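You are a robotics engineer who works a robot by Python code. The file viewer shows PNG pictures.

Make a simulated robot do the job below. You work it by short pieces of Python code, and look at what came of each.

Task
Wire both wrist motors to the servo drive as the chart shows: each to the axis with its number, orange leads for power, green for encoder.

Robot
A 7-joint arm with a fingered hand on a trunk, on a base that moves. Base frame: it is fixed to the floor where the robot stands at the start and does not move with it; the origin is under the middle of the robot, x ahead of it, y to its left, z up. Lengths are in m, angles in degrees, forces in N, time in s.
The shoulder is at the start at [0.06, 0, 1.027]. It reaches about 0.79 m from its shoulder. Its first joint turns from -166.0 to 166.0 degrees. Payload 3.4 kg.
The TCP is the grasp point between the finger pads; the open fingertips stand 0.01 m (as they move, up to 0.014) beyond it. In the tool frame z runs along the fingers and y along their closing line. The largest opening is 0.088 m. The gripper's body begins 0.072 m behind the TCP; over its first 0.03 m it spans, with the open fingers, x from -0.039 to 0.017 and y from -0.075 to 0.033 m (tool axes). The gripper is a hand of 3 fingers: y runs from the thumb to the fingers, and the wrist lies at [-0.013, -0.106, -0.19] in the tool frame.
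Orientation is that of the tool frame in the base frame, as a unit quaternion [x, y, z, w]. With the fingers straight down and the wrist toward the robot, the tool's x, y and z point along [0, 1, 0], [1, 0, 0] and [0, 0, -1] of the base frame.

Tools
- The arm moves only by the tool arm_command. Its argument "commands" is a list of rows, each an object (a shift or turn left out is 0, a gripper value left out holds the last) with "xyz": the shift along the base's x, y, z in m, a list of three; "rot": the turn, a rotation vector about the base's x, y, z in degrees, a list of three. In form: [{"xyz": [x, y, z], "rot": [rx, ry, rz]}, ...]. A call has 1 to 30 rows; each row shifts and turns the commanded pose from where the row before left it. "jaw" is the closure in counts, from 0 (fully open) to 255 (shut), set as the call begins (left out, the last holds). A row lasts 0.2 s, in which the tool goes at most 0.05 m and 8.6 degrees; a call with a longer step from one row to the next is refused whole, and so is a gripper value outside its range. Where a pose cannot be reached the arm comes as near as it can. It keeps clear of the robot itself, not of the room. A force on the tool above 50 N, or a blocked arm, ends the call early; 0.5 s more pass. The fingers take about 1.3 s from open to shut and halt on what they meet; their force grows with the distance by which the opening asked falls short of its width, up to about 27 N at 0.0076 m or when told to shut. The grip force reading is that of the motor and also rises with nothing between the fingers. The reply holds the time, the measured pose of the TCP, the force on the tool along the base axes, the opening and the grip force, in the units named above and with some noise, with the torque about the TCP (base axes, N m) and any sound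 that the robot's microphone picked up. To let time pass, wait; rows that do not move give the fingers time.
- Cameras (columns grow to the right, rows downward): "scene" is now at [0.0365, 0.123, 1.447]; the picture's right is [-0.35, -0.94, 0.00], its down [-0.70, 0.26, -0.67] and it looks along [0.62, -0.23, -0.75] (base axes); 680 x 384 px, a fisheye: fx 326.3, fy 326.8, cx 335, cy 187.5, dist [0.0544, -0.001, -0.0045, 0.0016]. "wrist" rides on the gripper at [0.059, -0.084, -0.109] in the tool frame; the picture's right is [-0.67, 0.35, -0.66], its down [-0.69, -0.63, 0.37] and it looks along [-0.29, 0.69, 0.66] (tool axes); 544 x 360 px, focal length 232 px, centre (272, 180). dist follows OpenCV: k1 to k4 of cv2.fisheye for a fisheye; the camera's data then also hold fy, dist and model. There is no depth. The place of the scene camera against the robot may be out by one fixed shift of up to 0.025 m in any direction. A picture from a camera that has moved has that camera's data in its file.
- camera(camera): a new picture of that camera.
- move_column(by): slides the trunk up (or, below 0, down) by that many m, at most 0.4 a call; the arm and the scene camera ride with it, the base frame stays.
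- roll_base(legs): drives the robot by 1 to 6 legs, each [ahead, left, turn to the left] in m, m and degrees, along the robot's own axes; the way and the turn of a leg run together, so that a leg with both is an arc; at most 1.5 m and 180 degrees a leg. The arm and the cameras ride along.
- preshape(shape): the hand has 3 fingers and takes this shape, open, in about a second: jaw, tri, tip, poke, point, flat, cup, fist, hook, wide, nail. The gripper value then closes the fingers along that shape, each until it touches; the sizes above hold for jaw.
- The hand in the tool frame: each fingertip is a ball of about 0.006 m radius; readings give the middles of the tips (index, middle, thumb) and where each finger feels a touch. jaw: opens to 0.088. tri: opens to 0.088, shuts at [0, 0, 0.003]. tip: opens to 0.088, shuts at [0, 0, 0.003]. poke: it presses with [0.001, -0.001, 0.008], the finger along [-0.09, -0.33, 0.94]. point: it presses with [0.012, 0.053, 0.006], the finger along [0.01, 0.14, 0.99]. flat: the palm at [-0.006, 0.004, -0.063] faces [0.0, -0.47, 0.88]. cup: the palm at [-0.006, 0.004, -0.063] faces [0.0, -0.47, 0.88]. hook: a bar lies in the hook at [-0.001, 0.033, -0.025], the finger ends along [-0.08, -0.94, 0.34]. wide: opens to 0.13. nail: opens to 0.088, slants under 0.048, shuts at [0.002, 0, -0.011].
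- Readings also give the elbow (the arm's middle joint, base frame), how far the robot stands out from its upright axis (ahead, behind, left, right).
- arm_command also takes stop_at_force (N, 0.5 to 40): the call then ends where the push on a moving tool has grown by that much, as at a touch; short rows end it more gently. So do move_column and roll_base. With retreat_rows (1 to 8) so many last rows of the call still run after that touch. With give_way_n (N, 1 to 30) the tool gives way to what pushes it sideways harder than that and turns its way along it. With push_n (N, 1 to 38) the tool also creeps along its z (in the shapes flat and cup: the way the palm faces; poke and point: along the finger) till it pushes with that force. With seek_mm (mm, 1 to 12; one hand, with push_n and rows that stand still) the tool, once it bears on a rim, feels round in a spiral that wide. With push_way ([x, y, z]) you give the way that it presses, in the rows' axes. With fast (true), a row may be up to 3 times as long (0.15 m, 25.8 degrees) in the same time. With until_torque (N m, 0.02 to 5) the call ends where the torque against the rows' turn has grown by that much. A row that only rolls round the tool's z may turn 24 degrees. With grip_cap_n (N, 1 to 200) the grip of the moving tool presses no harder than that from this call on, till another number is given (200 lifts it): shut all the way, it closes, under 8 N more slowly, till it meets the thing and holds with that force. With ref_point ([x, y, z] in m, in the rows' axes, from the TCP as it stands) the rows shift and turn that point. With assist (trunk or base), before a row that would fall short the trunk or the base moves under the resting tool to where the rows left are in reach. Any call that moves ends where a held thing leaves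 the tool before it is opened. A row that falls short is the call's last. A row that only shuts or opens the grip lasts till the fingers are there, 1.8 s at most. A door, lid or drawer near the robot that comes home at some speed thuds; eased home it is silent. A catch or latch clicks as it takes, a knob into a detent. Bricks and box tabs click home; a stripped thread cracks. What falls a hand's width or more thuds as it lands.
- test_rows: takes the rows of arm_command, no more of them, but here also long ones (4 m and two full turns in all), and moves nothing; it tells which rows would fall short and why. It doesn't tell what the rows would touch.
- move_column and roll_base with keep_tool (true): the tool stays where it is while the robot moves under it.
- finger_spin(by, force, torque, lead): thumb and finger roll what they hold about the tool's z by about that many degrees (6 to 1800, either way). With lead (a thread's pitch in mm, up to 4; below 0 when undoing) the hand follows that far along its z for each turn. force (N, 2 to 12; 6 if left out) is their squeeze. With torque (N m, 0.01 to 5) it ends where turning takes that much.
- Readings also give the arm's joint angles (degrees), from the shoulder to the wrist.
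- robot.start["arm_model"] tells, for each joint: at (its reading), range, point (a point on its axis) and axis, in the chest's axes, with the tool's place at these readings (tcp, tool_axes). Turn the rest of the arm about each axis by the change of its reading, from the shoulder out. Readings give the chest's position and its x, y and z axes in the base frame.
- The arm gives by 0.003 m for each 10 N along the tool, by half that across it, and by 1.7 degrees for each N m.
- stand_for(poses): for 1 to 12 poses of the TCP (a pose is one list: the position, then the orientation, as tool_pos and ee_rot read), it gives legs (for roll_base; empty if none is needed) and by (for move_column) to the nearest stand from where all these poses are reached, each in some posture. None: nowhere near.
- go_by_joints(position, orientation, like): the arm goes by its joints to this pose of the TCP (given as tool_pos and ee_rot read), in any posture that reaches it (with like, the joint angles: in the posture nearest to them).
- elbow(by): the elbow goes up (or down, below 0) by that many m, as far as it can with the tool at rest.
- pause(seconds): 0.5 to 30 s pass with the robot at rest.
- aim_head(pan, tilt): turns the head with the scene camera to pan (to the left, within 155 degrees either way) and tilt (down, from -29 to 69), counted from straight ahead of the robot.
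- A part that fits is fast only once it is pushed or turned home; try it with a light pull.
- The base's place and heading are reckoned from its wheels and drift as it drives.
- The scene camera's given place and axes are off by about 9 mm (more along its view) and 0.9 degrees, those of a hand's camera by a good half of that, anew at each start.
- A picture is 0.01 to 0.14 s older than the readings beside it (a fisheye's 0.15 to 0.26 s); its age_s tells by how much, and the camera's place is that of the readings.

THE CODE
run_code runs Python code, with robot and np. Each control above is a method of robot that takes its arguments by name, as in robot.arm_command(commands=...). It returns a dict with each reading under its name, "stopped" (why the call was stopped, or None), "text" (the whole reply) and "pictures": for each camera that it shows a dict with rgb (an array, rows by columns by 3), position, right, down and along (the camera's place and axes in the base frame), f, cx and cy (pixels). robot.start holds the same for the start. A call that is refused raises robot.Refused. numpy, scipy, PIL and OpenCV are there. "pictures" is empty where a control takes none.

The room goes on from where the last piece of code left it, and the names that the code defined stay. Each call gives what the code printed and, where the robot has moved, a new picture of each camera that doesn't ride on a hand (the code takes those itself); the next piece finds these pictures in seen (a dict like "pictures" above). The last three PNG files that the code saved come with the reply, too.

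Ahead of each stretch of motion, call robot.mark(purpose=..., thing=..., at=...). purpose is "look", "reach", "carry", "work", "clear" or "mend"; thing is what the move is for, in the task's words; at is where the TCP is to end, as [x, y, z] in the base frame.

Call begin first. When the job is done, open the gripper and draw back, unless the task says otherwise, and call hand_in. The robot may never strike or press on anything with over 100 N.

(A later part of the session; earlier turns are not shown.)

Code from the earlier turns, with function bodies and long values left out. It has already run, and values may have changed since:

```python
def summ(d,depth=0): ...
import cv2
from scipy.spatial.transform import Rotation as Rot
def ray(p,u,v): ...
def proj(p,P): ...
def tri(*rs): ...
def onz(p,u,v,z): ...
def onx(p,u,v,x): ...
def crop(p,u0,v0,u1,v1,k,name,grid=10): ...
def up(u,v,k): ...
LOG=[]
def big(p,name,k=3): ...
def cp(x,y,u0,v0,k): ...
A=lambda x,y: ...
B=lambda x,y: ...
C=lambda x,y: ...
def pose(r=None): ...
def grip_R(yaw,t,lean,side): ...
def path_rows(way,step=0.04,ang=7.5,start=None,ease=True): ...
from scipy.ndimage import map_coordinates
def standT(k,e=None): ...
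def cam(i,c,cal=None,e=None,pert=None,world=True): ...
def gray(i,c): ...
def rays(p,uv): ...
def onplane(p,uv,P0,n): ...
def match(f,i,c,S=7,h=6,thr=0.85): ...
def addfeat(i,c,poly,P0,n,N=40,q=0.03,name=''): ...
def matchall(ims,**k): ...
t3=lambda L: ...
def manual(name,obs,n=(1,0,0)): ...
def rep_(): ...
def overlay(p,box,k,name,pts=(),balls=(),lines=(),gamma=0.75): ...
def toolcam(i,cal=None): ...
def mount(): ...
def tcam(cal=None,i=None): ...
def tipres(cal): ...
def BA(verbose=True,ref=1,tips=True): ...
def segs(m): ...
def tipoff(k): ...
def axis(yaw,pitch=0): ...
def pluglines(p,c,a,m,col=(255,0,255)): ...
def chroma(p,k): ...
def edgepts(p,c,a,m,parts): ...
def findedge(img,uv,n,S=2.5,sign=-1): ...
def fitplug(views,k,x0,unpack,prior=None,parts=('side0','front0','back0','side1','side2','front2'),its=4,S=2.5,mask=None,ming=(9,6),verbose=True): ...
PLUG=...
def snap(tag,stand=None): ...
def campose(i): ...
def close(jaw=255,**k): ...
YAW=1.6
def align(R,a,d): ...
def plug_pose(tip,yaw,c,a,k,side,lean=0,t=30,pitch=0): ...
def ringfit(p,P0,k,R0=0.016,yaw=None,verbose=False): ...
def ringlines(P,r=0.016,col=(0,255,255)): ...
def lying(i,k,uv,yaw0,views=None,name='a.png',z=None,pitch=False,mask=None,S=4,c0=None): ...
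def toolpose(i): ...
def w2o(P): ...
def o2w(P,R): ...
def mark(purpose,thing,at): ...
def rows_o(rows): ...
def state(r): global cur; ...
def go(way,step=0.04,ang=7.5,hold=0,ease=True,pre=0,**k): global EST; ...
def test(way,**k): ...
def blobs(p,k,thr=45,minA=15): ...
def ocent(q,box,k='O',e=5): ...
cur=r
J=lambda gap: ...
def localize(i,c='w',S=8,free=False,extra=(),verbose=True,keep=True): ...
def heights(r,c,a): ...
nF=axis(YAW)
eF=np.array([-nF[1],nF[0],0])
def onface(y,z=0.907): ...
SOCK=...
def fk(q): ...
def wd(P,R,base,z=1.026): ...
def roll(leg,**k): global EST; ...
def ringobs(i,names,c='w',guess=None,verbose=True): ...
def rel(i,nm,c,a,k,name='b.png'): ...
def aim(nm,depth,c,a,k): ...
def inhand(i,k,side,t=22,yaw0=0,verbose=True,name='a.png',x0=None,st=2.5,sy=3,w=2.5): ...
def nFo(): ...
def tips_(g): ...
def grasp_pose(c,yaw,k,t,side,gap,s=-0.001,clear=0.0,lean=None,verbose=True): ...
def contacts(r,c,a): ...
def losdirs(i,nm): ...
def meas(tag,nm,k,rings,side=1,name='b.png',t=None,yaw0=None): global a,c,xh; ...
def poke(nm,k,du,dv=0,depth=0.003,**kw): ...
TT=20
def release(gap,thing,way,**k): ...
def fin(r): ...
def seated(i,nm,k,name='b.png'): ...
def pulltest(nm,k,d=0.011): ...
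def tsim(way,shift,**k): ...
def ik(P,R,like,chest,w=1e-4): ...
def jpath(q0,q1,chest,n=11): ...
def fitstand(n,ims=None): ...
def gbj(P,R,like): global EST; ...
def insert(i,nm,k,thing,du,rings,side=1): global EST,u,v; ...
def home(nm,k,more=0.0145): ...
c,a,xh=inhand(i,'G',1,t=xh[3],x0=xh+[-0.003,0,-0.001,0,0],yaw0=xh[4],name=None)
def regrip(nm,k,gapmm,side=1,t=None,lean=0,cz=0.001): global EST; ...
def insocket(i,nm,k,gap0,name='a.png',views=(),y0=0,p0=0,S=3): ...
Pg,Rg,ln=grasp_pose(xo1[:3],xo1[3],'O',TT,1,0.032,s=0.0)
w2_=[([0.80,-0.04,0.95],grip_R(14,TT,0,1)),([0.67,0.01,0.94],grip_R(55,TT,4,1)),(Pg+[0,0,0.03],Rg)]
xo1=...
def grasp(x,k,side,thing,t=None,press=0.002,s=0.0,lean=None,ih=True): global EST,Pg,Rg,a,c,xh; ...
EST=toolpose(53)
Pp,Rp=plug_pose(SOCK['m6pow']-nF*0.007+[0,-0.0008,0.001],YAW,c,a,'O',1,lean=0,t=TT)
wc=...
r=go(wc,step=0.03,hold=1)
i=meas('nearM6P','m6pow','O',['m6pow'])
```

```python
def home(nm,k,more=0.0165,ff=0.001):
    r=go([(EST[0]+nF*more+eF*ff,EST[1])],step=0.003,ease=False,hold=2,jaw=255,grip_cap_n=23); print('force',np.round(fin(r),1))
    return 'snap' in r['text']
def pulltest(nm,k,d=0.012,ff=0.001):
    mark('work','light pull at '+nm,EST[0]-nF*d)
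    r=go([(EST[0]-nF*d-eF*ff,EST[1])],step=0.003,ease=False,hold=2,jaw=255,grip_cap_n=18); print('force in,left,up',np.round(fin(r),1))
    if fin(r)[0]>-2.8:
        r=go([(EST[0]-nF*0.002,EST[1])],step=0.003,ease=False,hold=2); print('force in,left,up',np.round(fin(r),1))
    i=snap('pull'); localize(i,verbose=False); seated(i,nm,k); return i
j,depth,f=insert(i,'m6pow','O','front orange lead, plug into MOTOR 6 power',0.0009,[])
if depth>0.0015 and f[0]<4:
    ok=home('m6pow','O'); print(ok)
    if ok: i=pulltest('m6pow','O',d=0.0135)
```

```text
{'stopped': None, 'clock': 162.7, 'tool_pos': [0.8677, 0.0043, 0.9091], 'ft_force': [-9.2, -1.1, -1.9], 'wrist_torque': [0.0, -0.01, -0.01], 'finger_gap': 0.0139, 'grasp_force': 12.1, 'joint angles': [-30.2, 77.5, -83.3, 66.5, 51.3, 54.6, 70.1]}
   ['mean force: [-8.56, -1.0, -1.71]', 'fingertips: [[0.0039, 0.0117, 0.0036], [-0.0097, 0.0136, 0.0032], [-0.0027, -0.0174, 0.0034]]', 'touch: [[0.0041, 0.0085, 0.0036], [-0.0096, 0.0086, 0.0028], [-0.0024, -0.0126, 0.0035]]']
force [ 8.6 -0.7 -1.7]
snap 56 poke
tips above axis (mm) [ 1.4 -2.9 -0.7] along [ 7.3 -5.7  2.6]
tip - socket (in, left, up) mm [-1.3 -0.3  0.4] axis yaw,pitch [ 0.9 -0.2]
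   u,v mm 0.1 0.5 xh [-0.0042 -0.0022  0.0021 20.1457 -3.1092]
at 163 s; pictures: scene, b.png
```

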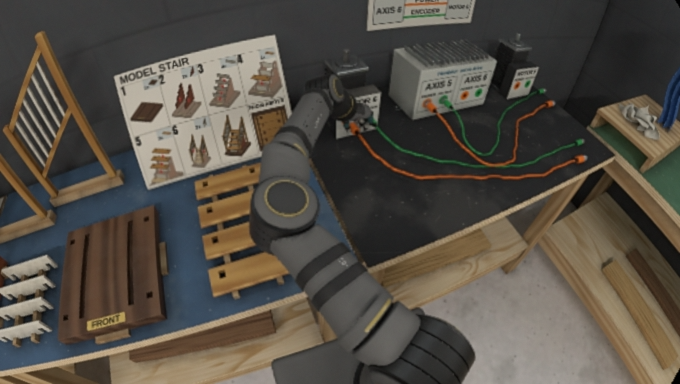

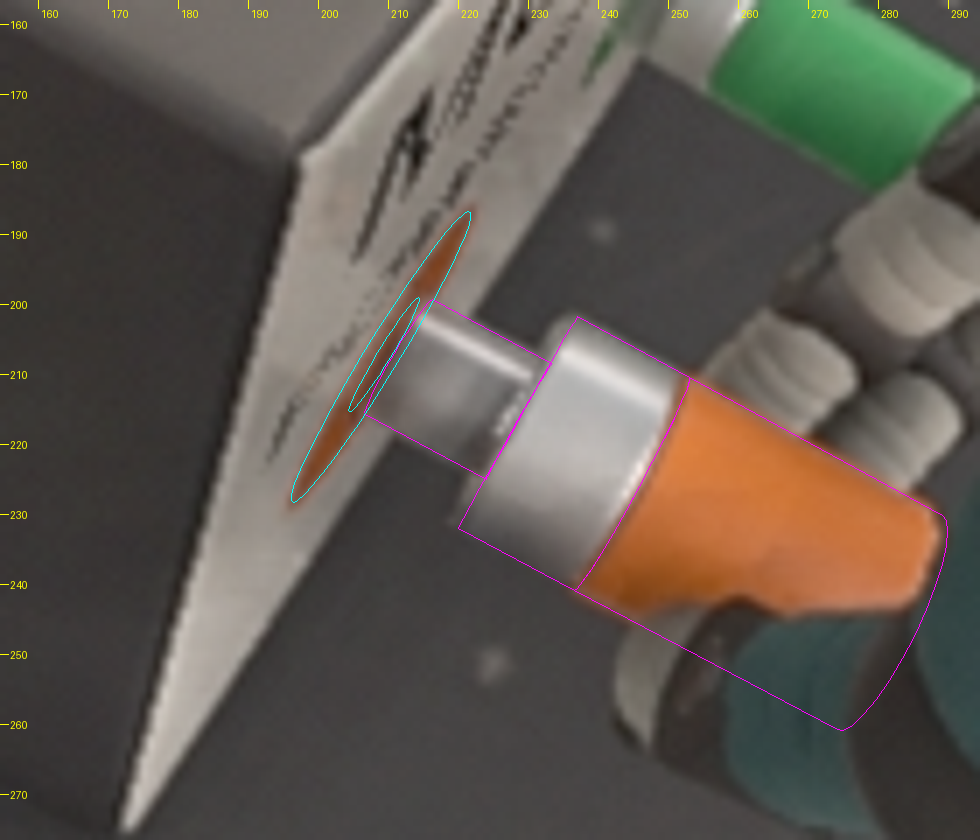

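```python
u,v=losdirs(j,'m6pow')
P,R=EST
r=go([(P-nF*0.0058,R),(P-nF*0.0055-u*0.0015-v*0.0003,R),(P-nF*0.0005-u*0.0015-v*0.0003,R)],step=0.0025,ease=False,hold=2); f=fin(r); print(np.round(f,1))
j=meas('poke','m6pow','O',[])
```

```text
{'stopped': None, 'clock': 164.3, 'tool_pos': [0.8666, 0.0025, 0.9074], 'ft_force': [-9.9, -0.4, -1.1], 'wrist_torque': [-0.01, 0.01, 0.03], 'finger_gap': 0.0145, 'grasp_force': 11.8, 'joint angles': [-30.2, 77.4, -83.0, 66.8, 51.2, 54.2, 70.0]}
   ['mean force: [-8.71, -0.17, -1.74]', 'fingertips: [[0.0035, 0.011, 0.0026], [-0.0097, 0.0136, 0.0032], [-0.0015, -0.0171, 0.002]]', 'touch: [[0.0038, 0.0076, 0.0033], [-0.01, 0.0087, 0.003], [-0.0012, -0.0132, 0.0037]]']
[ 8.7  0.1 -1.7]
snap 57 poke
tips above axis (mm) [ 1.7 -3.2  0.6] along [ 6.8 -5.5  2.9]
tip - socket (in, left, up) mm [-1.5 -1.1  0.3] axis yaw,pitch [-0.2  0.9]
   u,v mm -0.3 1.1 xh [-0.0039 -0.0026  0.0018 19.1539 -2.0361]
at 164 s; pictures: scene, b.png
```

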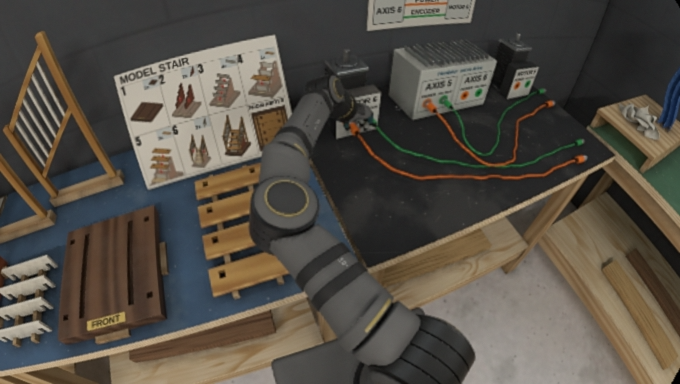

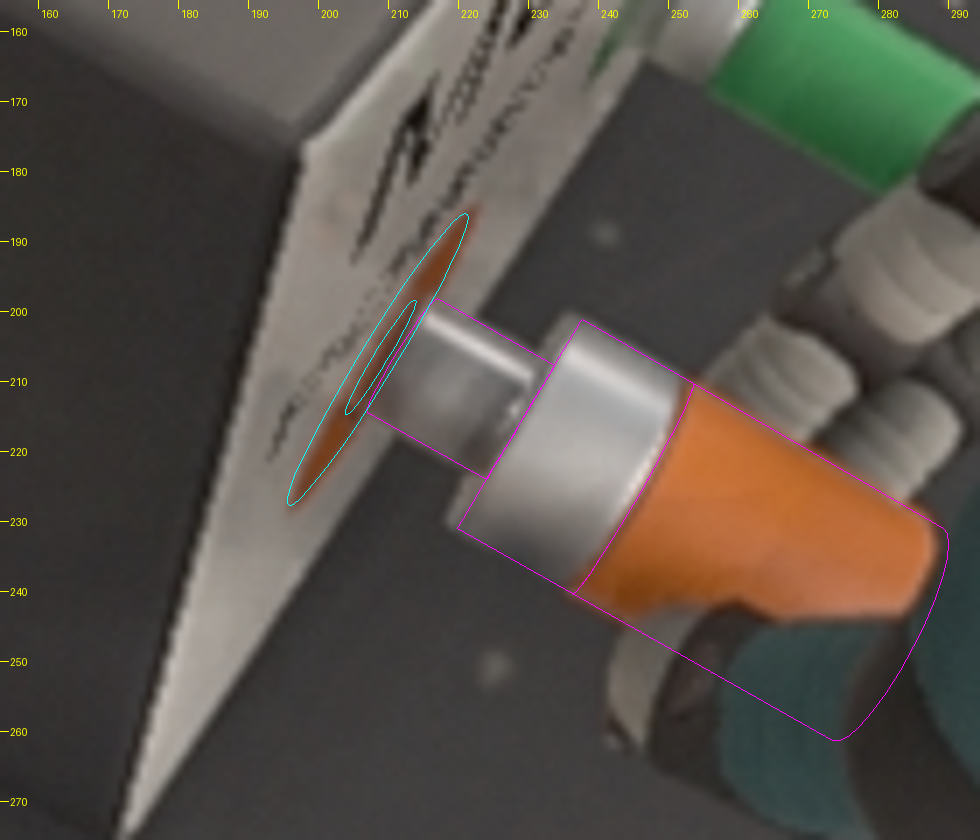

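```python
def target(i,nm,k):
    """socket centre shifted onto the ray of the ring seen in this picture"""
    q=cam(i,'w'); uv,_,rr=ringfit(q,SOCK[nm],k,R0=0.0153); o,d=ray(q,*uv); return o+d*((SOCK[nm]-o)@d)
def meas(tag,nm,k,rings=(),side=1,name='b.png',t=None,yaw0=0):
    global c,a,xh,TG,OFF
    i=snap(tag); localize(i,extra=ringobs(i,rings,verbose=False),verbose=False)
    c,a,xh=inhand(i,k,side,t=TT if t is None else t,x0=xh,yaw0=yaw0,name=None,verbose=False); heights(cur,c,a)
    TG=target(i,nm,k); P,R=toolpose(i); tip=P+R.apply(c+a*tipoff(k)); d=tip-TG; aw=R.apply(a); u,v=losdirs(i,nm)
    OFF=np.array([d@nF,d@u,d@v])
    print('   depth,u,v mm',(OFF*1000).round(2),'yaw,pitch',np.round([np.degrees(np.arctan2(aw[1],aw[0]))-YAW,np.degrees(np.arcsin(aw[2]))],1),'ring shift',((TG-SOCK[nm])*1000).round(1),'xh',xh.round(4))
    if name:
        q=cam(i,'w'); u_,v_=proj(q,(tip+TG)/2)[0].astype(int)
        overlay(q,(u_-35,v_-35,u_+55,v_+45),11,name,lines=pluglines(q,P+R.apply(c),aw,PLUG[k])+ringlines(TG,0.0153)+ringlines(TG,PLUG[k]['rp']))
    return i
r=go([(EST[0]-nF*0.0075-v*0.0008,EST[1])],step=0.004,ease=False,hold=1)
j=meas('clear','m6pow','O')
```

```text
{'stopped': None, 'clock': 165.3, 'tool_pos': [0.8631, 0.0045, 0.9075], 'ft_force': [-0.7, -0.7, 0.4], 'wrist_torque': [0.01, -0.03, -0.01], 'finger_gap': 0.0143, 'grasp_force': 12.5, 'joint angles': [-31.8, 76.8, -82.9, 69.5, 51.3, 53.0, 69.1]}
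   ['fingertips: [[0.0048, 0.0116, 0.004], [-0.0085, 0.0124, 0.0029], [0.0018, -0.017, 0.0033]]', 'touch: [[0.0042, 0.0097, 0.0026], [-0.0092, 0.0084, 0.0029], [0.0018, -0.0123, 0.0029]]']
snap 58 clear
tips above axis (mm) [ 1.1 -2.1  0.8] along [ 8.7 -4.2  4.3]
   depth,u,v mm [-4.28 -1.53  2.07] yaw,pitch [-4.7  1.6] ring shift [-0.2 -0.2  0.1] xh [-0.0032 -0.0022  0.0025 18.6712  2.6751]
at 165 s; pictures: scene, b.png
```

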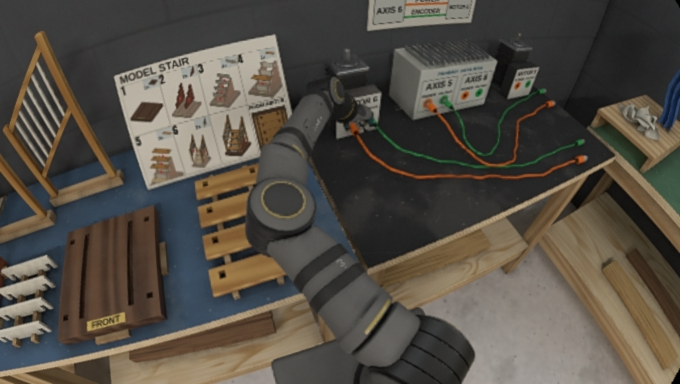

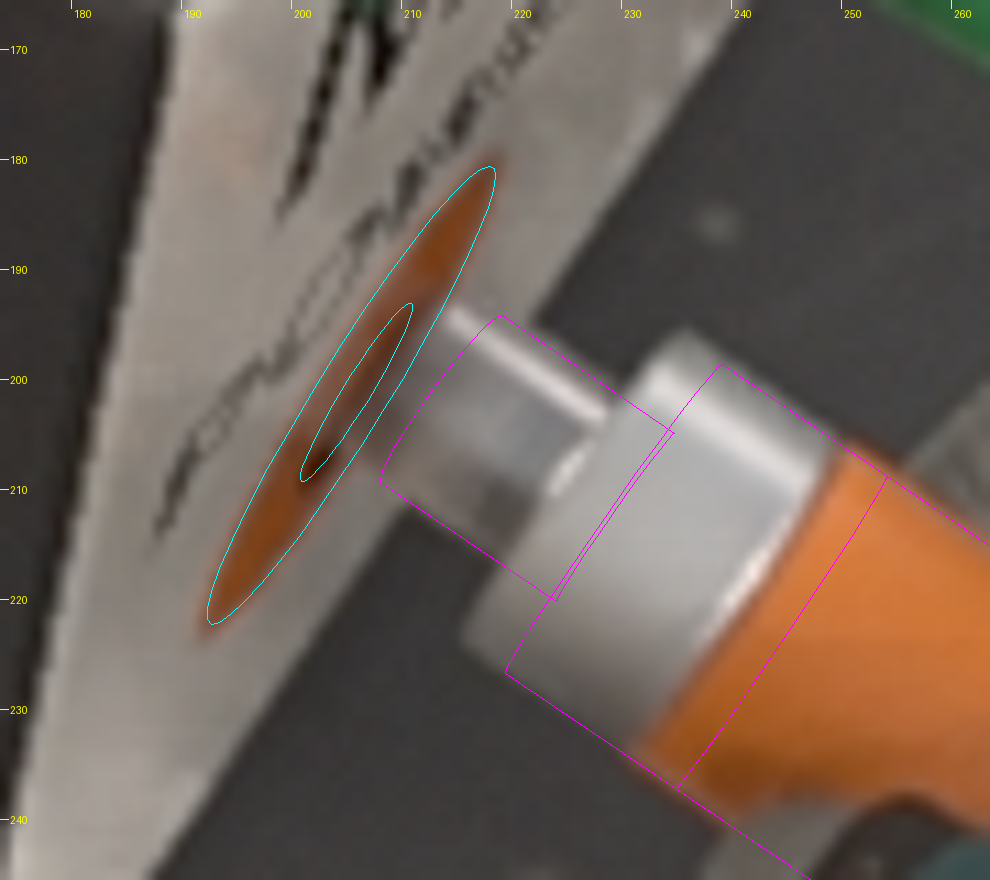

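```python
_inhand=inhand
def inhand(i,k,side,t=20,yaw0=0,x0=None,**kw):
    q=tcam(i=i); ch=cv2.GaussianBlur(chroma(q,k),(0,0),0.7)
    tips=np.array(LOG[i]['r']['fingertips']); ym=((tips[0,1]+tips[1,1])/2+tips[2,1])/2
    x=np.array(x0 if x0 is not None else [-0.001*side,ym,0.003,t,0],float)
    th,ya=np.radians(x[3:5]); a_=np.array([side*np.cos(th)*np.cos(ya),np.sin(ya),np.sin(th)*np.cos(ya)])
    kind='front0' if side>0 else 'back0'; sg=1 if side>0 else -1; best=[]
    for s_ in np.arange(-0.008,0.0081,0.0004):
        E=np.array([e[0] for e in edgepts(q,x[:3]+a_*s_,a_,PLUG[k],(kind,))])[1:-1]
        u0=proj(q,E-sg*a_*0.0012); u1=proj(q,E+sg*a_*0.0012)
        best.append(((map_coordinates(ch,u0.T[::-1],order=1)-map_coordinates(ch,u1.T[::-1],order=1)).mean(),s_))
    x[:3]+=a_*max(best)[1]
    return _inhand(i,k,side,t=t,yaw0=yaw0,x0=x,**kw)
def remeas(i,nm,k,side=1,name='b.png',t=None,yaw0=0):
    global c,a,xh,TG,OFF
    c,a,xh=inhand(i,k,side,t=TT if t is None else t,x0=xh,yaw0=yaw0,name=None,verbose=False); heights(cur,c,a)
    TG=target(i,nm,k); P,R=toolpose(i); tip=P+R.apply(c+a*tipoff(k)); d=tip-TG; aw=R.apply(a); u,v=losdirs(i,nm)
    OFF=np.array([d@nF,d@u,d@v])
    print('   depth,u,v mm',(OFF*1000).round(2),'yaw,pitch',np.round([np.degrees(np.arctan2(aw[1],aw[0]))-YAW,np.degrees(np.arcsin(aw[2]))],1),'ring shift',((TG-SOCK[nm])*1000).round(1),'xh',xh.round(4))
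    if name:
        q=cam(i,'w'); u_,v_=proj(q,(tip+TG)/2)[0].astype(int)
        overlay(q,(u_-35,v_-35,u_+55,v_+45),11,name,lines=pluglines(q,P+R.apply(c),aw,PLUG[k])+ringlines(TG,0.0153)+ringlines(TG,PLUG[k]['rp']))
def meas(tag,nm,k,rings=(),**kw):
    i=snap(tag); localize(i,extra=ringobs(i,rings,verbose=False),verbose=False); remeas(i,nm,k,**kw); return i
for jj in (55,56,57,58): remeas(jj,'m6pow','O')
```

```text
tips above axis (mm) [ 1.1 -2.5  0.7] along [ 5.8 -7.1  3.6]
   depth,u,v mm [-7.55  0.58 -0.38] yaw,pitch [-0.4  0. ] ring shift [-0.4 -0.3  0.1] xh [-0.0014 -0.0021  0.0029 20.0828 -1.6572]
tips above axis (mm) [ 1.3 -2.2  0.9] along [ 8.3 -4.6  6.8]
   depth,u,v mm [-1.14  0.18  0.46] yaw,pitch [ 0.9 -0.2] ring shift [-0.1 -0.   0. ] xh [-0.0042 -0.0022  0.0021 20.1066 -3.0838]
tips above axis (mm) [ 0.8 -2.6  0.4] along [ 8.5 -4.5  6.4]
   depth,u,v mm [-1.12 -0.23  0.58] yaw,pitch [-0.2  0.9] ring shift [-0.4 -0.5  0.2] xh [-0.0039 -0.0026  0.0018 19.1422 -2.0153]
tips above axis (mm) [ 1.  -2.2  0.7] along [ 5.9 -7.1  1.5]
   depth,u,v mm [-1.43 -1.22  2.41] yaw,pitch [-4.7  1.9] ring shift [-0.2 -0.2  0.1] xh [-0.0005 -0.0021  0.0033 18.3285  2.6264]
at 165 s; pictures: b.png
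```

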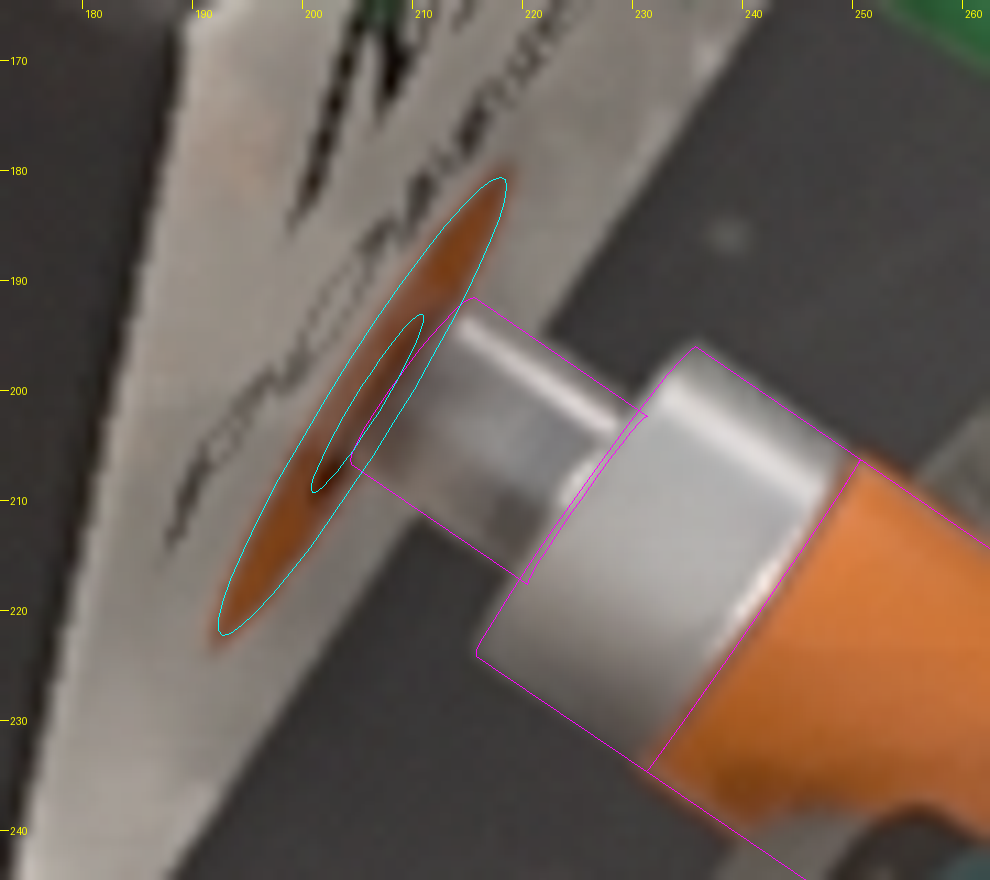

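```python
def correct(i,k,depth,du=0,frac=1.0,ret=False):
    """relative move from the pose of picture i that puts the pin at (depth, du, 0) from the ring"""
    P,R=toolpose(i); u,v=losdirs(i,NM); R2=align(R,a,nF); dR=Rot.from_rotvec((R2*R.inv()).as_rotvec()*frac); R2=dR*R
    P2=TG+nF*depth+u*du-R2.apply(c+a*tipoff(k))
    return EST[0]+(P2-P),dR*EST[1]
NM='m6pow'
r=go([correct(58,'O',-0.0018,0.0,0.7)],step=0.002,ang=2,ease=False,hold=1)
j=meas('clear2','m6pow','O')
```

```text
{'stopped': None, 'clock': 166.1, 'tool_pos': [0.863, 0.0046, 0.908], 'ft_force': [-0.2, -0.1, -0.1], 'wrist_torque': [-0.05, -0.01, 0.03], 'finger_gap': 0.014, 'grasp_force': 11.7, 'joint angles': [-31.5, 75.2, -81.5, 70.2, 51.6, 51.9, 64.3]}
   ['fingertips: [[0.0048, 0.0116, 0.004], [-0.0085, 0.0124, 0.0029], [0.0018, -0.017, 0.0033]]', 'touch: [[0.0048, 0.0093, 0.0033], [-0.0085, 0.0081, 0.0038], [0.0016, -0.0129, 0.0031]]']
snap 59 clear2
tips above axis (mm) [ 0.7 -2.3  0.4] along [ 5.8 -7.2  1.4]
   depth,u,v mm [-1.66  1.06 -0.18] yaw,pitch [-1.2  1.2] ring shift [-0.4 -0.2  0. ] xh [-0.0003 -0.0024  0.0031 17.753   2.6254]
at 166 s; pictures: scene, b.png
```

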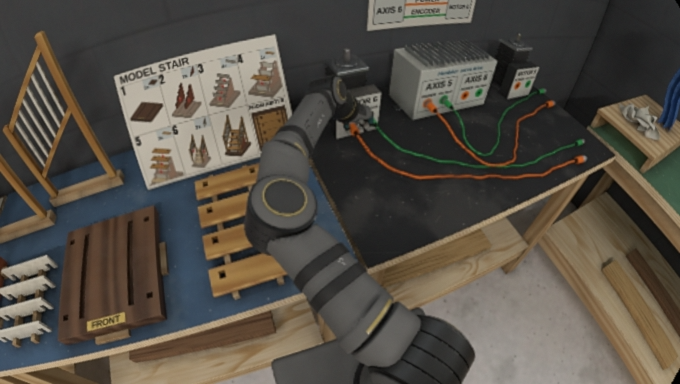

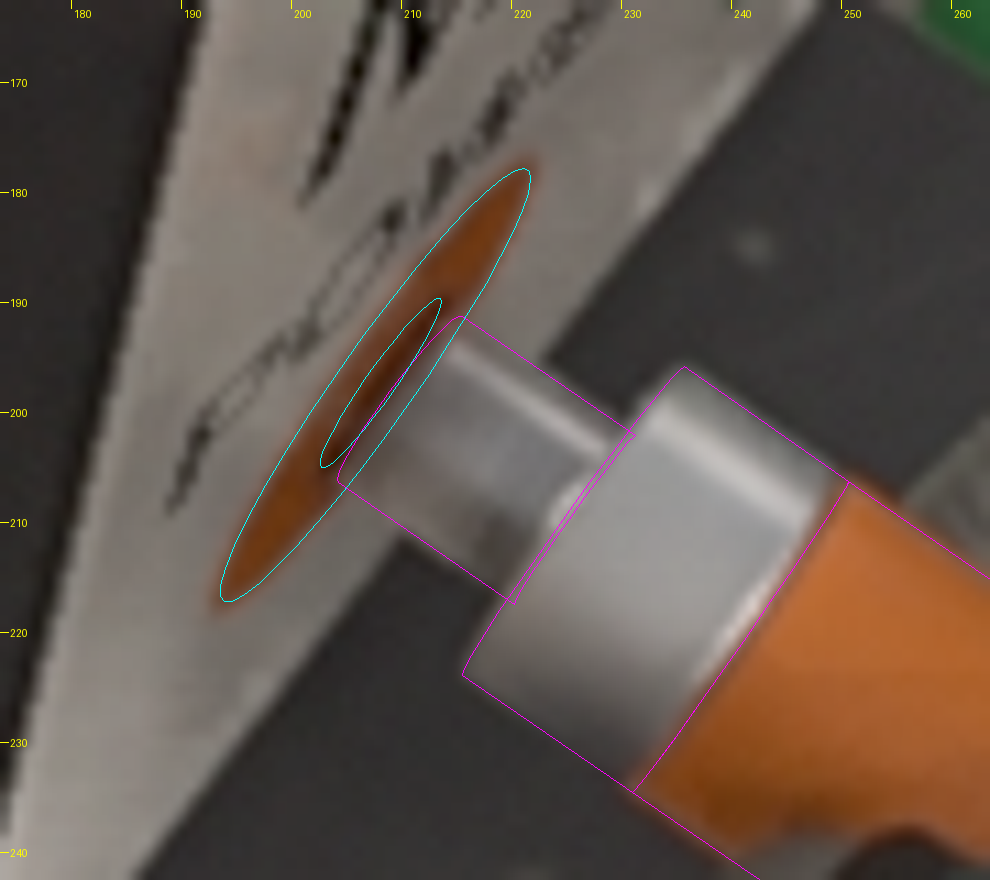

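```python
u,v=losdirs(j,NM); P,R=EST
r=go([(P-u*0.0006+nF*0.0005,R),(P-u*0.0006+nF*0.0047,R)],step=0.002,ease=False,hold=2); f=fin(r); print(np.round(f,1))
j=meas('poke','m6pow','O')
```

```text
{'stopped': None, 'clock': 167.1, 'tool_pos': [0.8671, 0.0041, 0.9088], 'ft_force': [-0.8, -0.9, -0.6], 'wrist_torque': [-0.01, 0.01, 0.05], 'finger_gap': 0.0136, 'grasp_force': 11.9, 'joint angles': [-30.4, 75.5, -81.4, 68.3, 51.4, 52.5, 65.1]}
   ['mean force: [-0.88, -0.81, -0.29]', 'fingertips: [[0.0048, 0.0116, 0.004], [-0.0085, 0.0124, 0.0029], [0.001, -0.0177, 0.0026]]', 'touch: [[0.0032, 0.0089, 0.0034], [-0.0089, 0.0084, 0.0023], [0.0004, -0.0122, 0.0036]]']
[ 0.9 -0.8 -0.3]
snap 60 poke
tips above axis (mm) [ 1.  -2.3  1.1] along [ 6.1 -6.8  1.1]
   depth,u,v mm [ 1.49 -0.72 -0.  ] yaw,pitch [-0.6 -0.2] ring shift [-0.3 -0.1 -0. ] xh [-0.0009 -0.0023  0.0031 19.0507  1.8461]
at 167 s; pictures: scene, b.png
```

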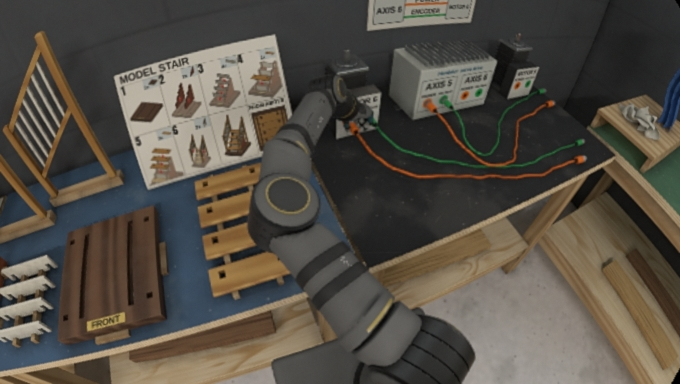

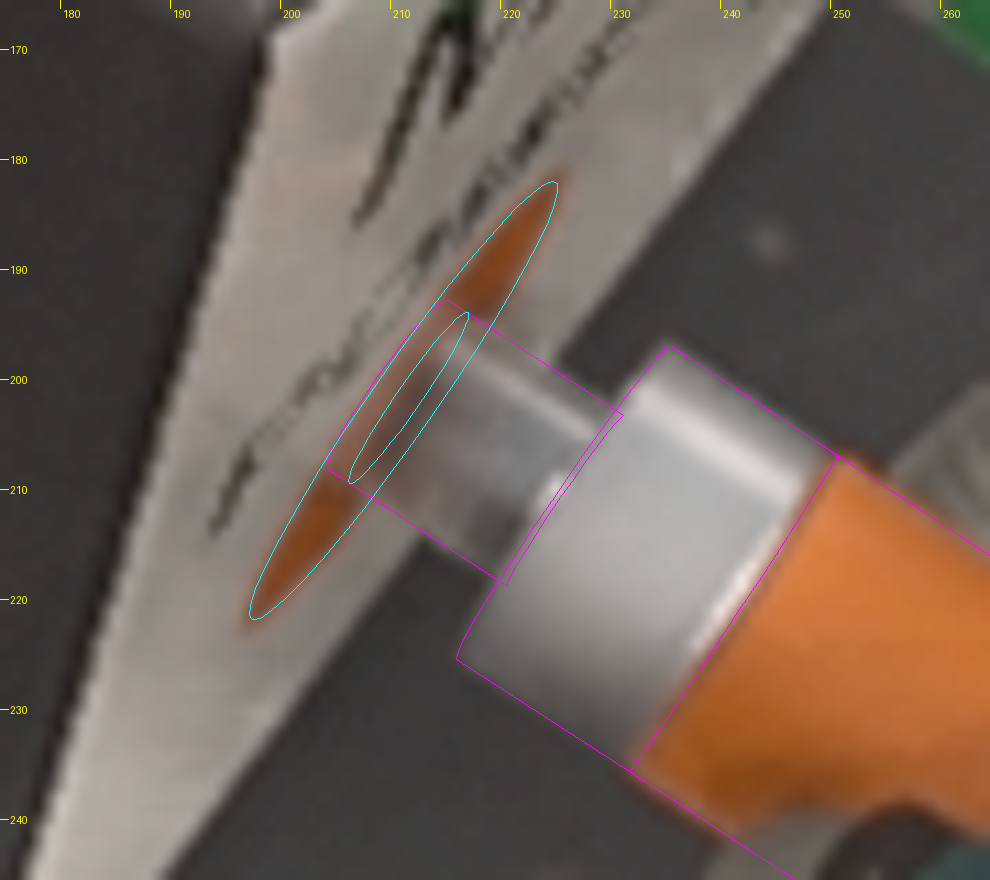

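```python
ok=home('m6pow','O',more=0.017,ff=0.0004); print(ok)
if ok: i=pulltest('m6pow','O',d=0.0135,ff=0.0004)
else: i=snap('home'); localize(i); seated(i,'m6pow','O')
```

```text
{'stopped': None, 'clock': 169.0, 'tool_pos': [0.8774, 0.0024, 0.9096], 'ft_force': [-18.0, -4.1, 0.1], 'wrist_torque': [0.0, 0.06, -0.09], 'finger_gap': 0.011, 'grasp_force': 23.1, 'joint angles': [-27.1, 76.9, -81.4, 62.0, 50.4, 54.9, 68.0]}
   ['mean force: [-17.51, -3.67, -0.58]', 'fingertips: [[0.0059, 0.012, 0.004], [-0.0111, 0.0131, 0.0032], [-0.0045, -0.0146, 0.0019]]', 'touch: [[0.006, 0.0087, 0.0035], [-0.0096, 0.0105, 0.0013], [-0.0034, -0.0119, 0.0024]]']
force [17.6 -3.1 -0.6]
False
snap 61 home
loc 61 w n 3 med 0.21 [ 1.1822 -0.2555  0.2663] [ 0.0284  0.0304 -0.0528]
at 169 s; pictures: scene, b.png
```

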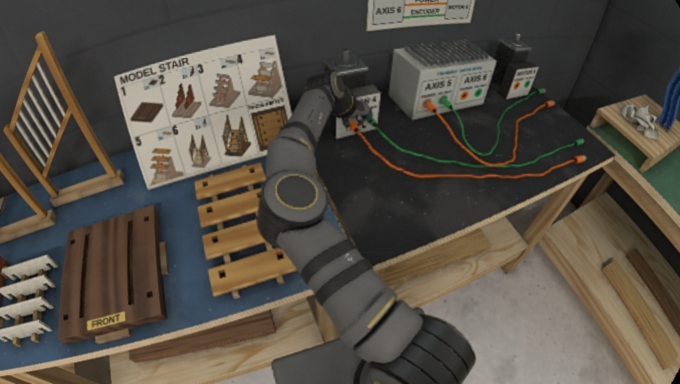

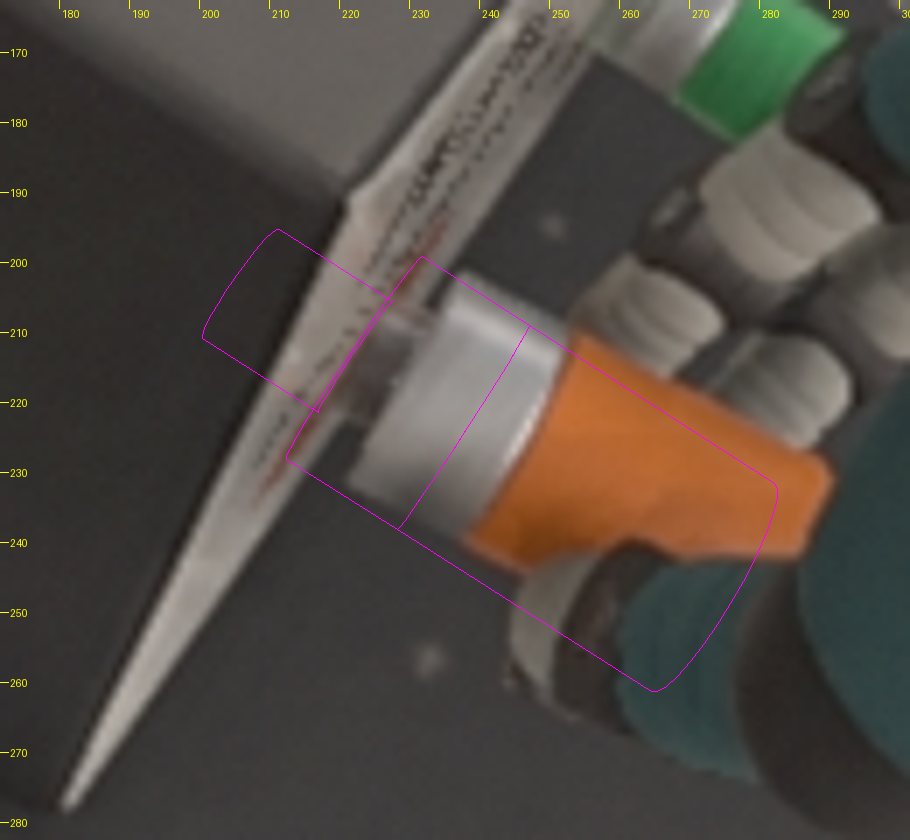

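```python
mark('mend','front orange lead, plug at MOTOR 6 power',EST[0]-nF*0.009)
r=go([(EST[0]-nF*0.0095,Rot.from_rotvec([0,0,-2],degrees=True)*EST[1])],step=0.004,ease=False,hold=2); print(np.round(fin(r),1))
i=snap('unload'); localize(i)
(cw,aw,_),xs=insocket(i,'m6pow','O',0.005,y0=2,S=4)
P,R=toolpose(i); print(R.inv().apply(cw-P),R.inv().apply(aw))
```

```text
{'stopped': None, 'clock': 170.1, 'tool_pos': [0.874, 0.0037, 0.9088], 'ft_force': [-1.4, -3.4, -1.1], 'wrist_torque': [0.01, 0.0, -0.07], 'finger_gap': 0.011, 'grasp_force': 22.7, 'joint angles': [-28.7, 77.0, -82.1, 64.0, 50.0, 54.8, 69.3]}
   ['mean force: [-2.41, -3.1, -0.49]', 'fingertips: [[0.0059, 0.012, 0.004], [-0.0097, 0.0133, 0.0032], [-0.0017, -0.0154, 0.0018]]', 'touch: [[0.0054, 0.0096, 0.0042], [-0.0094, 0.0096, 0.0022], [-0.0015, -0.0116, 0.0027]]']
[ 2.5 -3.  -0.5]
snap 62 unload
loc 62 w n 4 med 0.21 [-0.2789 -0.1987 -0.2643] [ 0.0138 -0.0179 -0.0269]
n 37 rms 0.52 sd [0.0001 0.0003 0.0004 0.6254 0.8768]
gap,left,up mm [ 5.1 -0.1  0.2] yaw,pitch [ 1.7 -0.7]
[-0.0022 -0.0015  0.0025] [ 0.9405 -0.0378  0.3377]
at 170 s; pictures: scene, a.png
```

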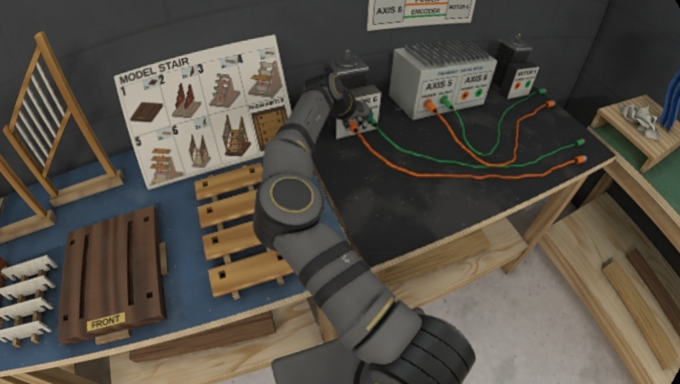

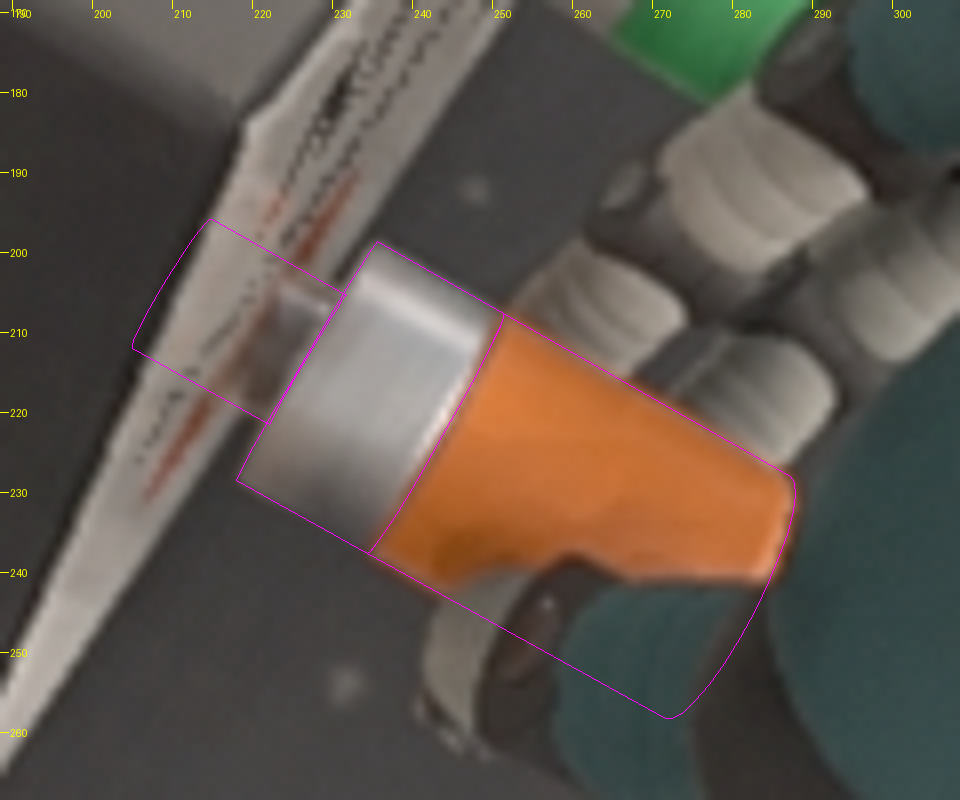

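```python
mark('work','front orange lead, plug into MOTOR 6 power',EST[0]+nF*0.005)
r=go([(EST[0]+nF*0.0145+eF*0.0005,EST[1])],step=0.0036,ease=False,hold=2,jaw=255,grip_cap_n=200); print(np.round(fin(r),1))
ok='snap' in r['text']
if ok: i=pulltest('m6pow','O',d=0.0145,ff=0.001)
else: i=snap('home'); localize(i); seated(i,'m6pow','O')
```

```text
{'stopped': None, 'clock': 171.8, 'tool_pos': [0.883, 0.0029, 0.9083], 'ft_force': [-20.9, -3.9, -1.3], 'wrist_torque': [0.01, 0.02, -0.2], 'finger_gap': 0.0104, 'grasp_force': 26.7, 'joint angles': [-25.2, 78.0, -81.9, 57.7, 49.2, 57.7, 72.1]}
   ['mean force: [-19.63, -3.23, -0.52]', 'fingertips: [[0.0035, 0.0128, 0.0045], [-0.0103, 0.0135, 0.0046], [-0.0084, -0.0145, 0.0016]]', 'touch: [[0.004, 0.0092, 0.004], [-0.0107, 0.0111, 0.0025], [-0.0078, -0.0112, 0.0024]]']
[19.7 -2.6 -0.5]
snap 63 home
loc 63 w n 4 med 0.29 [ 0.8877 -0.5003 -0.0253] [ 0.0453  0.0141 -0.084 ]
at 172 s; pictures: scene, b.png
```

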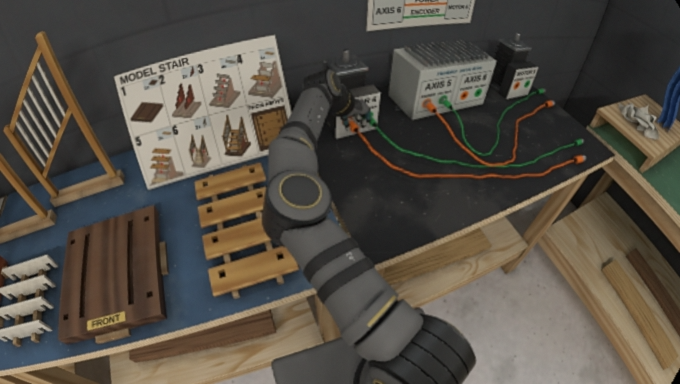

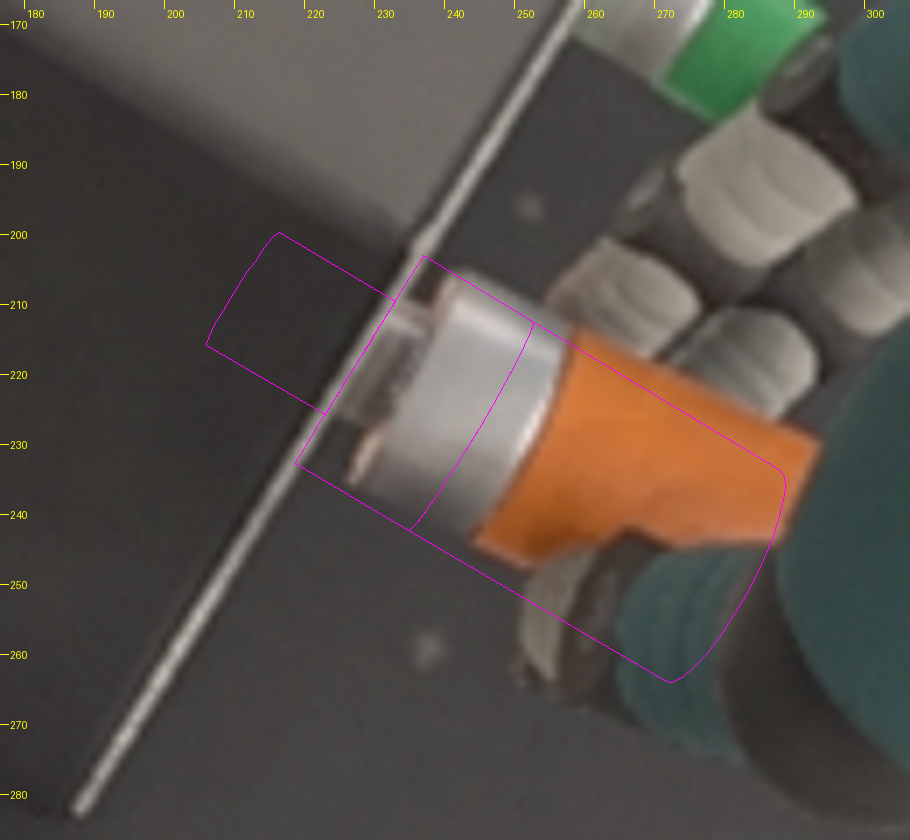

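```python
mark('mend','front orange lead, plug at MOTOR 6 power',EST[0]-nF*0.015)
P0,R0=toolpose(63); lag=EST[0]-P0; print(lag*1000)
R=grip_R(YAW-4,TT,0,1); cen=SOCK['m6pow']-nF*(0.005+0.02585); P=cen-R.apply([0.001,-0.0015,0.0027])
r=go([(EST[0]-nF*0.008,EST[1])],step=0.004,ease=False)
r=go([(P,R)],step=0.004,ang=2,ease=False,hold=1,jaw=J(0.029),grip_cap_n=200)
i=snap('regrip'); localize(i); print(toolpose(i)[0],P)
(cw,aw,_),xs=insocket(i,'m6pow','O',0.005,y0=2,S=4)
P1,R1=toolpose(i); print(R1.inv().apply(cw-P1),R1.inv().apply(aw))
```

```text
[ 6.8537  3.6915 -1.9748]
{'stopped': None, 'clock': 172.6, 'tool_pos': [0.8788, 0.0042, 0.9087], 'ft_force': [-5.7, -5.4, 1.2], 'wrist_torque': [-0.04, -0.02, -0.15], 'finger_gap': 0.0105, 'grasp_force': 27.3, 'joint angles': [-27.1, 78.5, -83.5, 60.9, 51.6, 56.8, 70.2]}
   ['fingertips: [[0.0054, 0.0122, 0.0038], [-0.0103, 0.0135, 0.0046], [-0.0058, -0.0149, 0.0016]]', 'touch: [[0.0045, 0.0097, 0.0038], [-0.0112, 0.0098, 0.0029], [-0.0056, -0.0104, 0.0024]]']
{'stopped': None, 'clock': 174.1, 'tool_pos': [0.8724, 0.0048, 0.9082], 'ft_force': [0.2, -0.4, -0.9], 'wrist_torque': [0.03, 0.0, -0.02], 'finger_gap': 0.029, 'grasp_force': 0.0, 'joint angles': [-29.2, 78.9, -84.4, 63.8, 51.4, 56.7, 73.5]}
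   ['fingertips: [[0.0048, 0.0204, 0.004], [-0.0098, 0.0208, 0.0035], [-0.0015, -0.0218, 0.0017]]']
snap 64 regrip
loc 64 w n 4 med 0.3 [ 0.6003 -0.2316  0.1594] [ 0.0353 -0.006  -0.0619]
[0.8725 0.0024 0.9091] [0.871  0.0027 0.9083]
n 42 rms 0.4 sd [0.0001 0.0002 0.0003 0.4296 0.5064]
gap,left,up mm [ 4.8 -0.2  0.2] yaw,pitch [0.6 1.6]
[-0.0006 -0.0013  0.0037] [ 0.9442 -0.0828  0.3187]
at 174 s; pictures: scene, a.png
```

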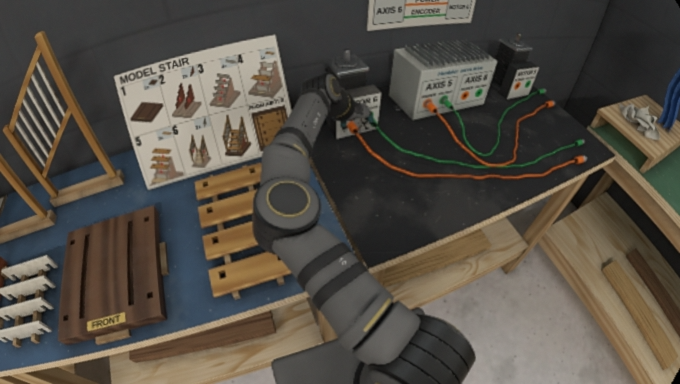

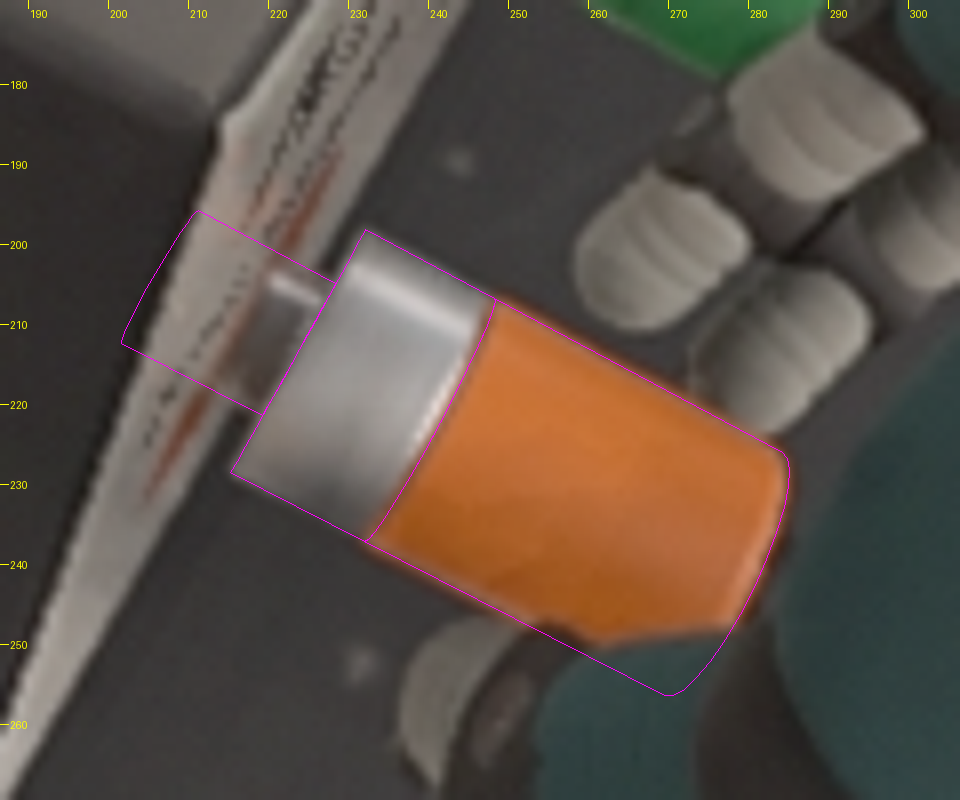

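```python
r=go([(EST[0]+[-0.0008,0,-0.001],EST[1])],step=0.003,ease=False)
r=robot.arm_command(commands=[dict(xyz=[0,0,0])]*2,jaw=255,grip_cap_n=19); state(r)
def steppush(nm,k,n=5,step=0.003,ff=0.0009,xs=None,first=0.0005,sgn=1):
    lat=first; up_=0.0005
    for it in range(n):
        r=go([(EST[0]+nF*step+eF*(lat+ff*sgn)+[0,0,up_],EST[1])],step=0.0025,ease=False,hold=2); f=fin(r)
        i=snap('step'); localize(i,verbose=False)
        if 'snap' in r['text']: print('SNAP',np.round(f,1)); return True,i
        _,xs=insocket(i,nm,k,xs[0],y0=xs[3],p0=xs[4],S=4); print('   F',np.round(f,1))
        lat=np.clip(np.radians(xs[3]+0.5*sgn)*0.033,-0.002,0.002); up_=np.clip(f[2]/4000,-0.001,0.001)
        if f[0]>19: break
    return False,i
mark('work','front orange lead, plug into MOTOR 6 power',EST[0]+nF*0.005)
ok,i=steppush('m6pow','O',xs=xs)
if ok: seated(i,'m6pow','O')
```

```text
{'stopped': None, 'clock': 174.7, 'tool_pos': [0.8711, 0.0046, 0.9079], 'ft_force': [-0.3, 0.2, -0.4], 'wrist_torque': [0.04, 0.05, -0.01], 'finger_gap': 0.0291, 'grasp_force': 0.0, 'joint angles': [-29.5, 78.9, -84.3, 64.3, 51.4, 56.5, 73.3]}
   ['fingertips: [[0.0048, 0.0204, 0.004], [-0.0098, 0.0208, 0.0035], [-0.0011, -0.0213, 0.002]]']
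{'stopped': None, 'clock': 176.1, 'tool_pos': [0.8715, 0.0045, 0.9056], 'ft_force': [-0.2, -0.4, -0.8], 'wrist_torque': [0.02, -0.05, -0.03], 'finger_gap': 0.016, 'grasp_force': 19.0, 'joint angles': [-29.5, 78.9, -84.3, 64.2, 51.4, 56.5, 73.3]}
   ['mean force: [-0.02, -0.21, 0.03]', 'fingertips: [[0.0052, 0.0137, 0.0035], [-0.0099, 0.014, 0.0029], [0.0007, -0.0149, 0.0024]]', 'touch: [[0.0043, 0.0098, 0.0034], [-0.0097, 0.0111, 0.0023], [0.0001, -0.011, 0.0014]]']
{'stopped': None, 'clock': 177.0, 'tool_pos': [0.8719, 0.0047, 0.9075], 'ft_force': [-6.0, -1.8, -0.2], 'wrist_torque': [-0.02, 0.02, -0.05], 'finger_gap': 0.016, 'grasp_force': 19.6, 'joint angles': [-29.1, 79.1, -84.4, 63.3, 51.2, 57.1, 74.0]}
   ['mean force: [-5.07, -1.82, -0.29]', 'fingertips: [[0.0052, 0.0137, 0.0035], [-0.0079, 0.0136, 0.0033], [-0.0006, -0.015, 0.0027]]', 'touch: [[0.0054, 0.0099, 0.003], [-0.0087, 0.0103, 0.0016], [-0.0003, -0.0109, 0.0029]]']
snap 65 step
n 37 rms 0.38 sd [0.0001 0.0002 0.0004 0.4453 0.5167]
gap,left,up mm [ 5.  -0.2  0.1] yaw,pitch [1.2 1. ]
   F [ 5.1 -1.7 -0.3]
{'stopped': None, 'clock': 177.9, 'tool_pos': [0.8737, 0.0052, 0.9084], 'ft_force': [-10.1, -3.1, 0.1], 'wrist_torque': [0.03, 0.02, -0.07], 'finger_gap': 0.0159, 'grasp_force': 18.6, 'joint angles': [-28.6, 79.2, -84.4, 62.3, 50.9, 57.6, 74.6]}
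   ['mean force: [-9.79, -2.63, 0.29]', 'fingertips: [[0.0052, 0.0137, 0.0035], [-0.009, 0.0147, 0.0028], [-0.0029, -0.015, 0.0023]]', 'touch: [[0.0054, 0.0095, 0.003], [-0.0096, 0.0104, 0.0016], [-0.0008, -0.0111, 0.0023]]']
snap 66 step
n 40 rms 0.41 sd [0.0001 0.0002 0.0003 0.434  0.5041]
gap,left,up mm [ 4.8 -0.2  0.1] yaw,pitch [1.4 0.7]
   F [ 9.9 -2.3  0.3]
{'stopped': None, 'clock': 178.8, 'tool_pos': [0.8763, 0.0079, 0.9089], 'ft_force': [-9.8, -2.8, -0.1], 'wrist_torque': [-0.01, 0.03, -0.1], 'finger_gap': 0.0152, 'grasp_force': 18.7, 'joint angles': [-28.0, 79.5, -84.5, 60.7, 50.6, 58.3, 75.5]}
   ['mean force: [-10.99, -3.71, -0.15]', 'fingertips: [[0.0052, 0.0137, 0.0035], [-0.0103, 0.0153, 0.0024], [-0.0001, -0.0143, 0.0029]]', 'touch: [[0.0045, 0.0111, 0.0029], [-0.0091, 0.0108, 0.002], [0.0002, -0.0118, 0.0025]]', 'heard: snap']
snap 67 step
SNAP [11.1 -3.3 -0.2]
at 179 s; pictures: scene, a.png, b.png
```

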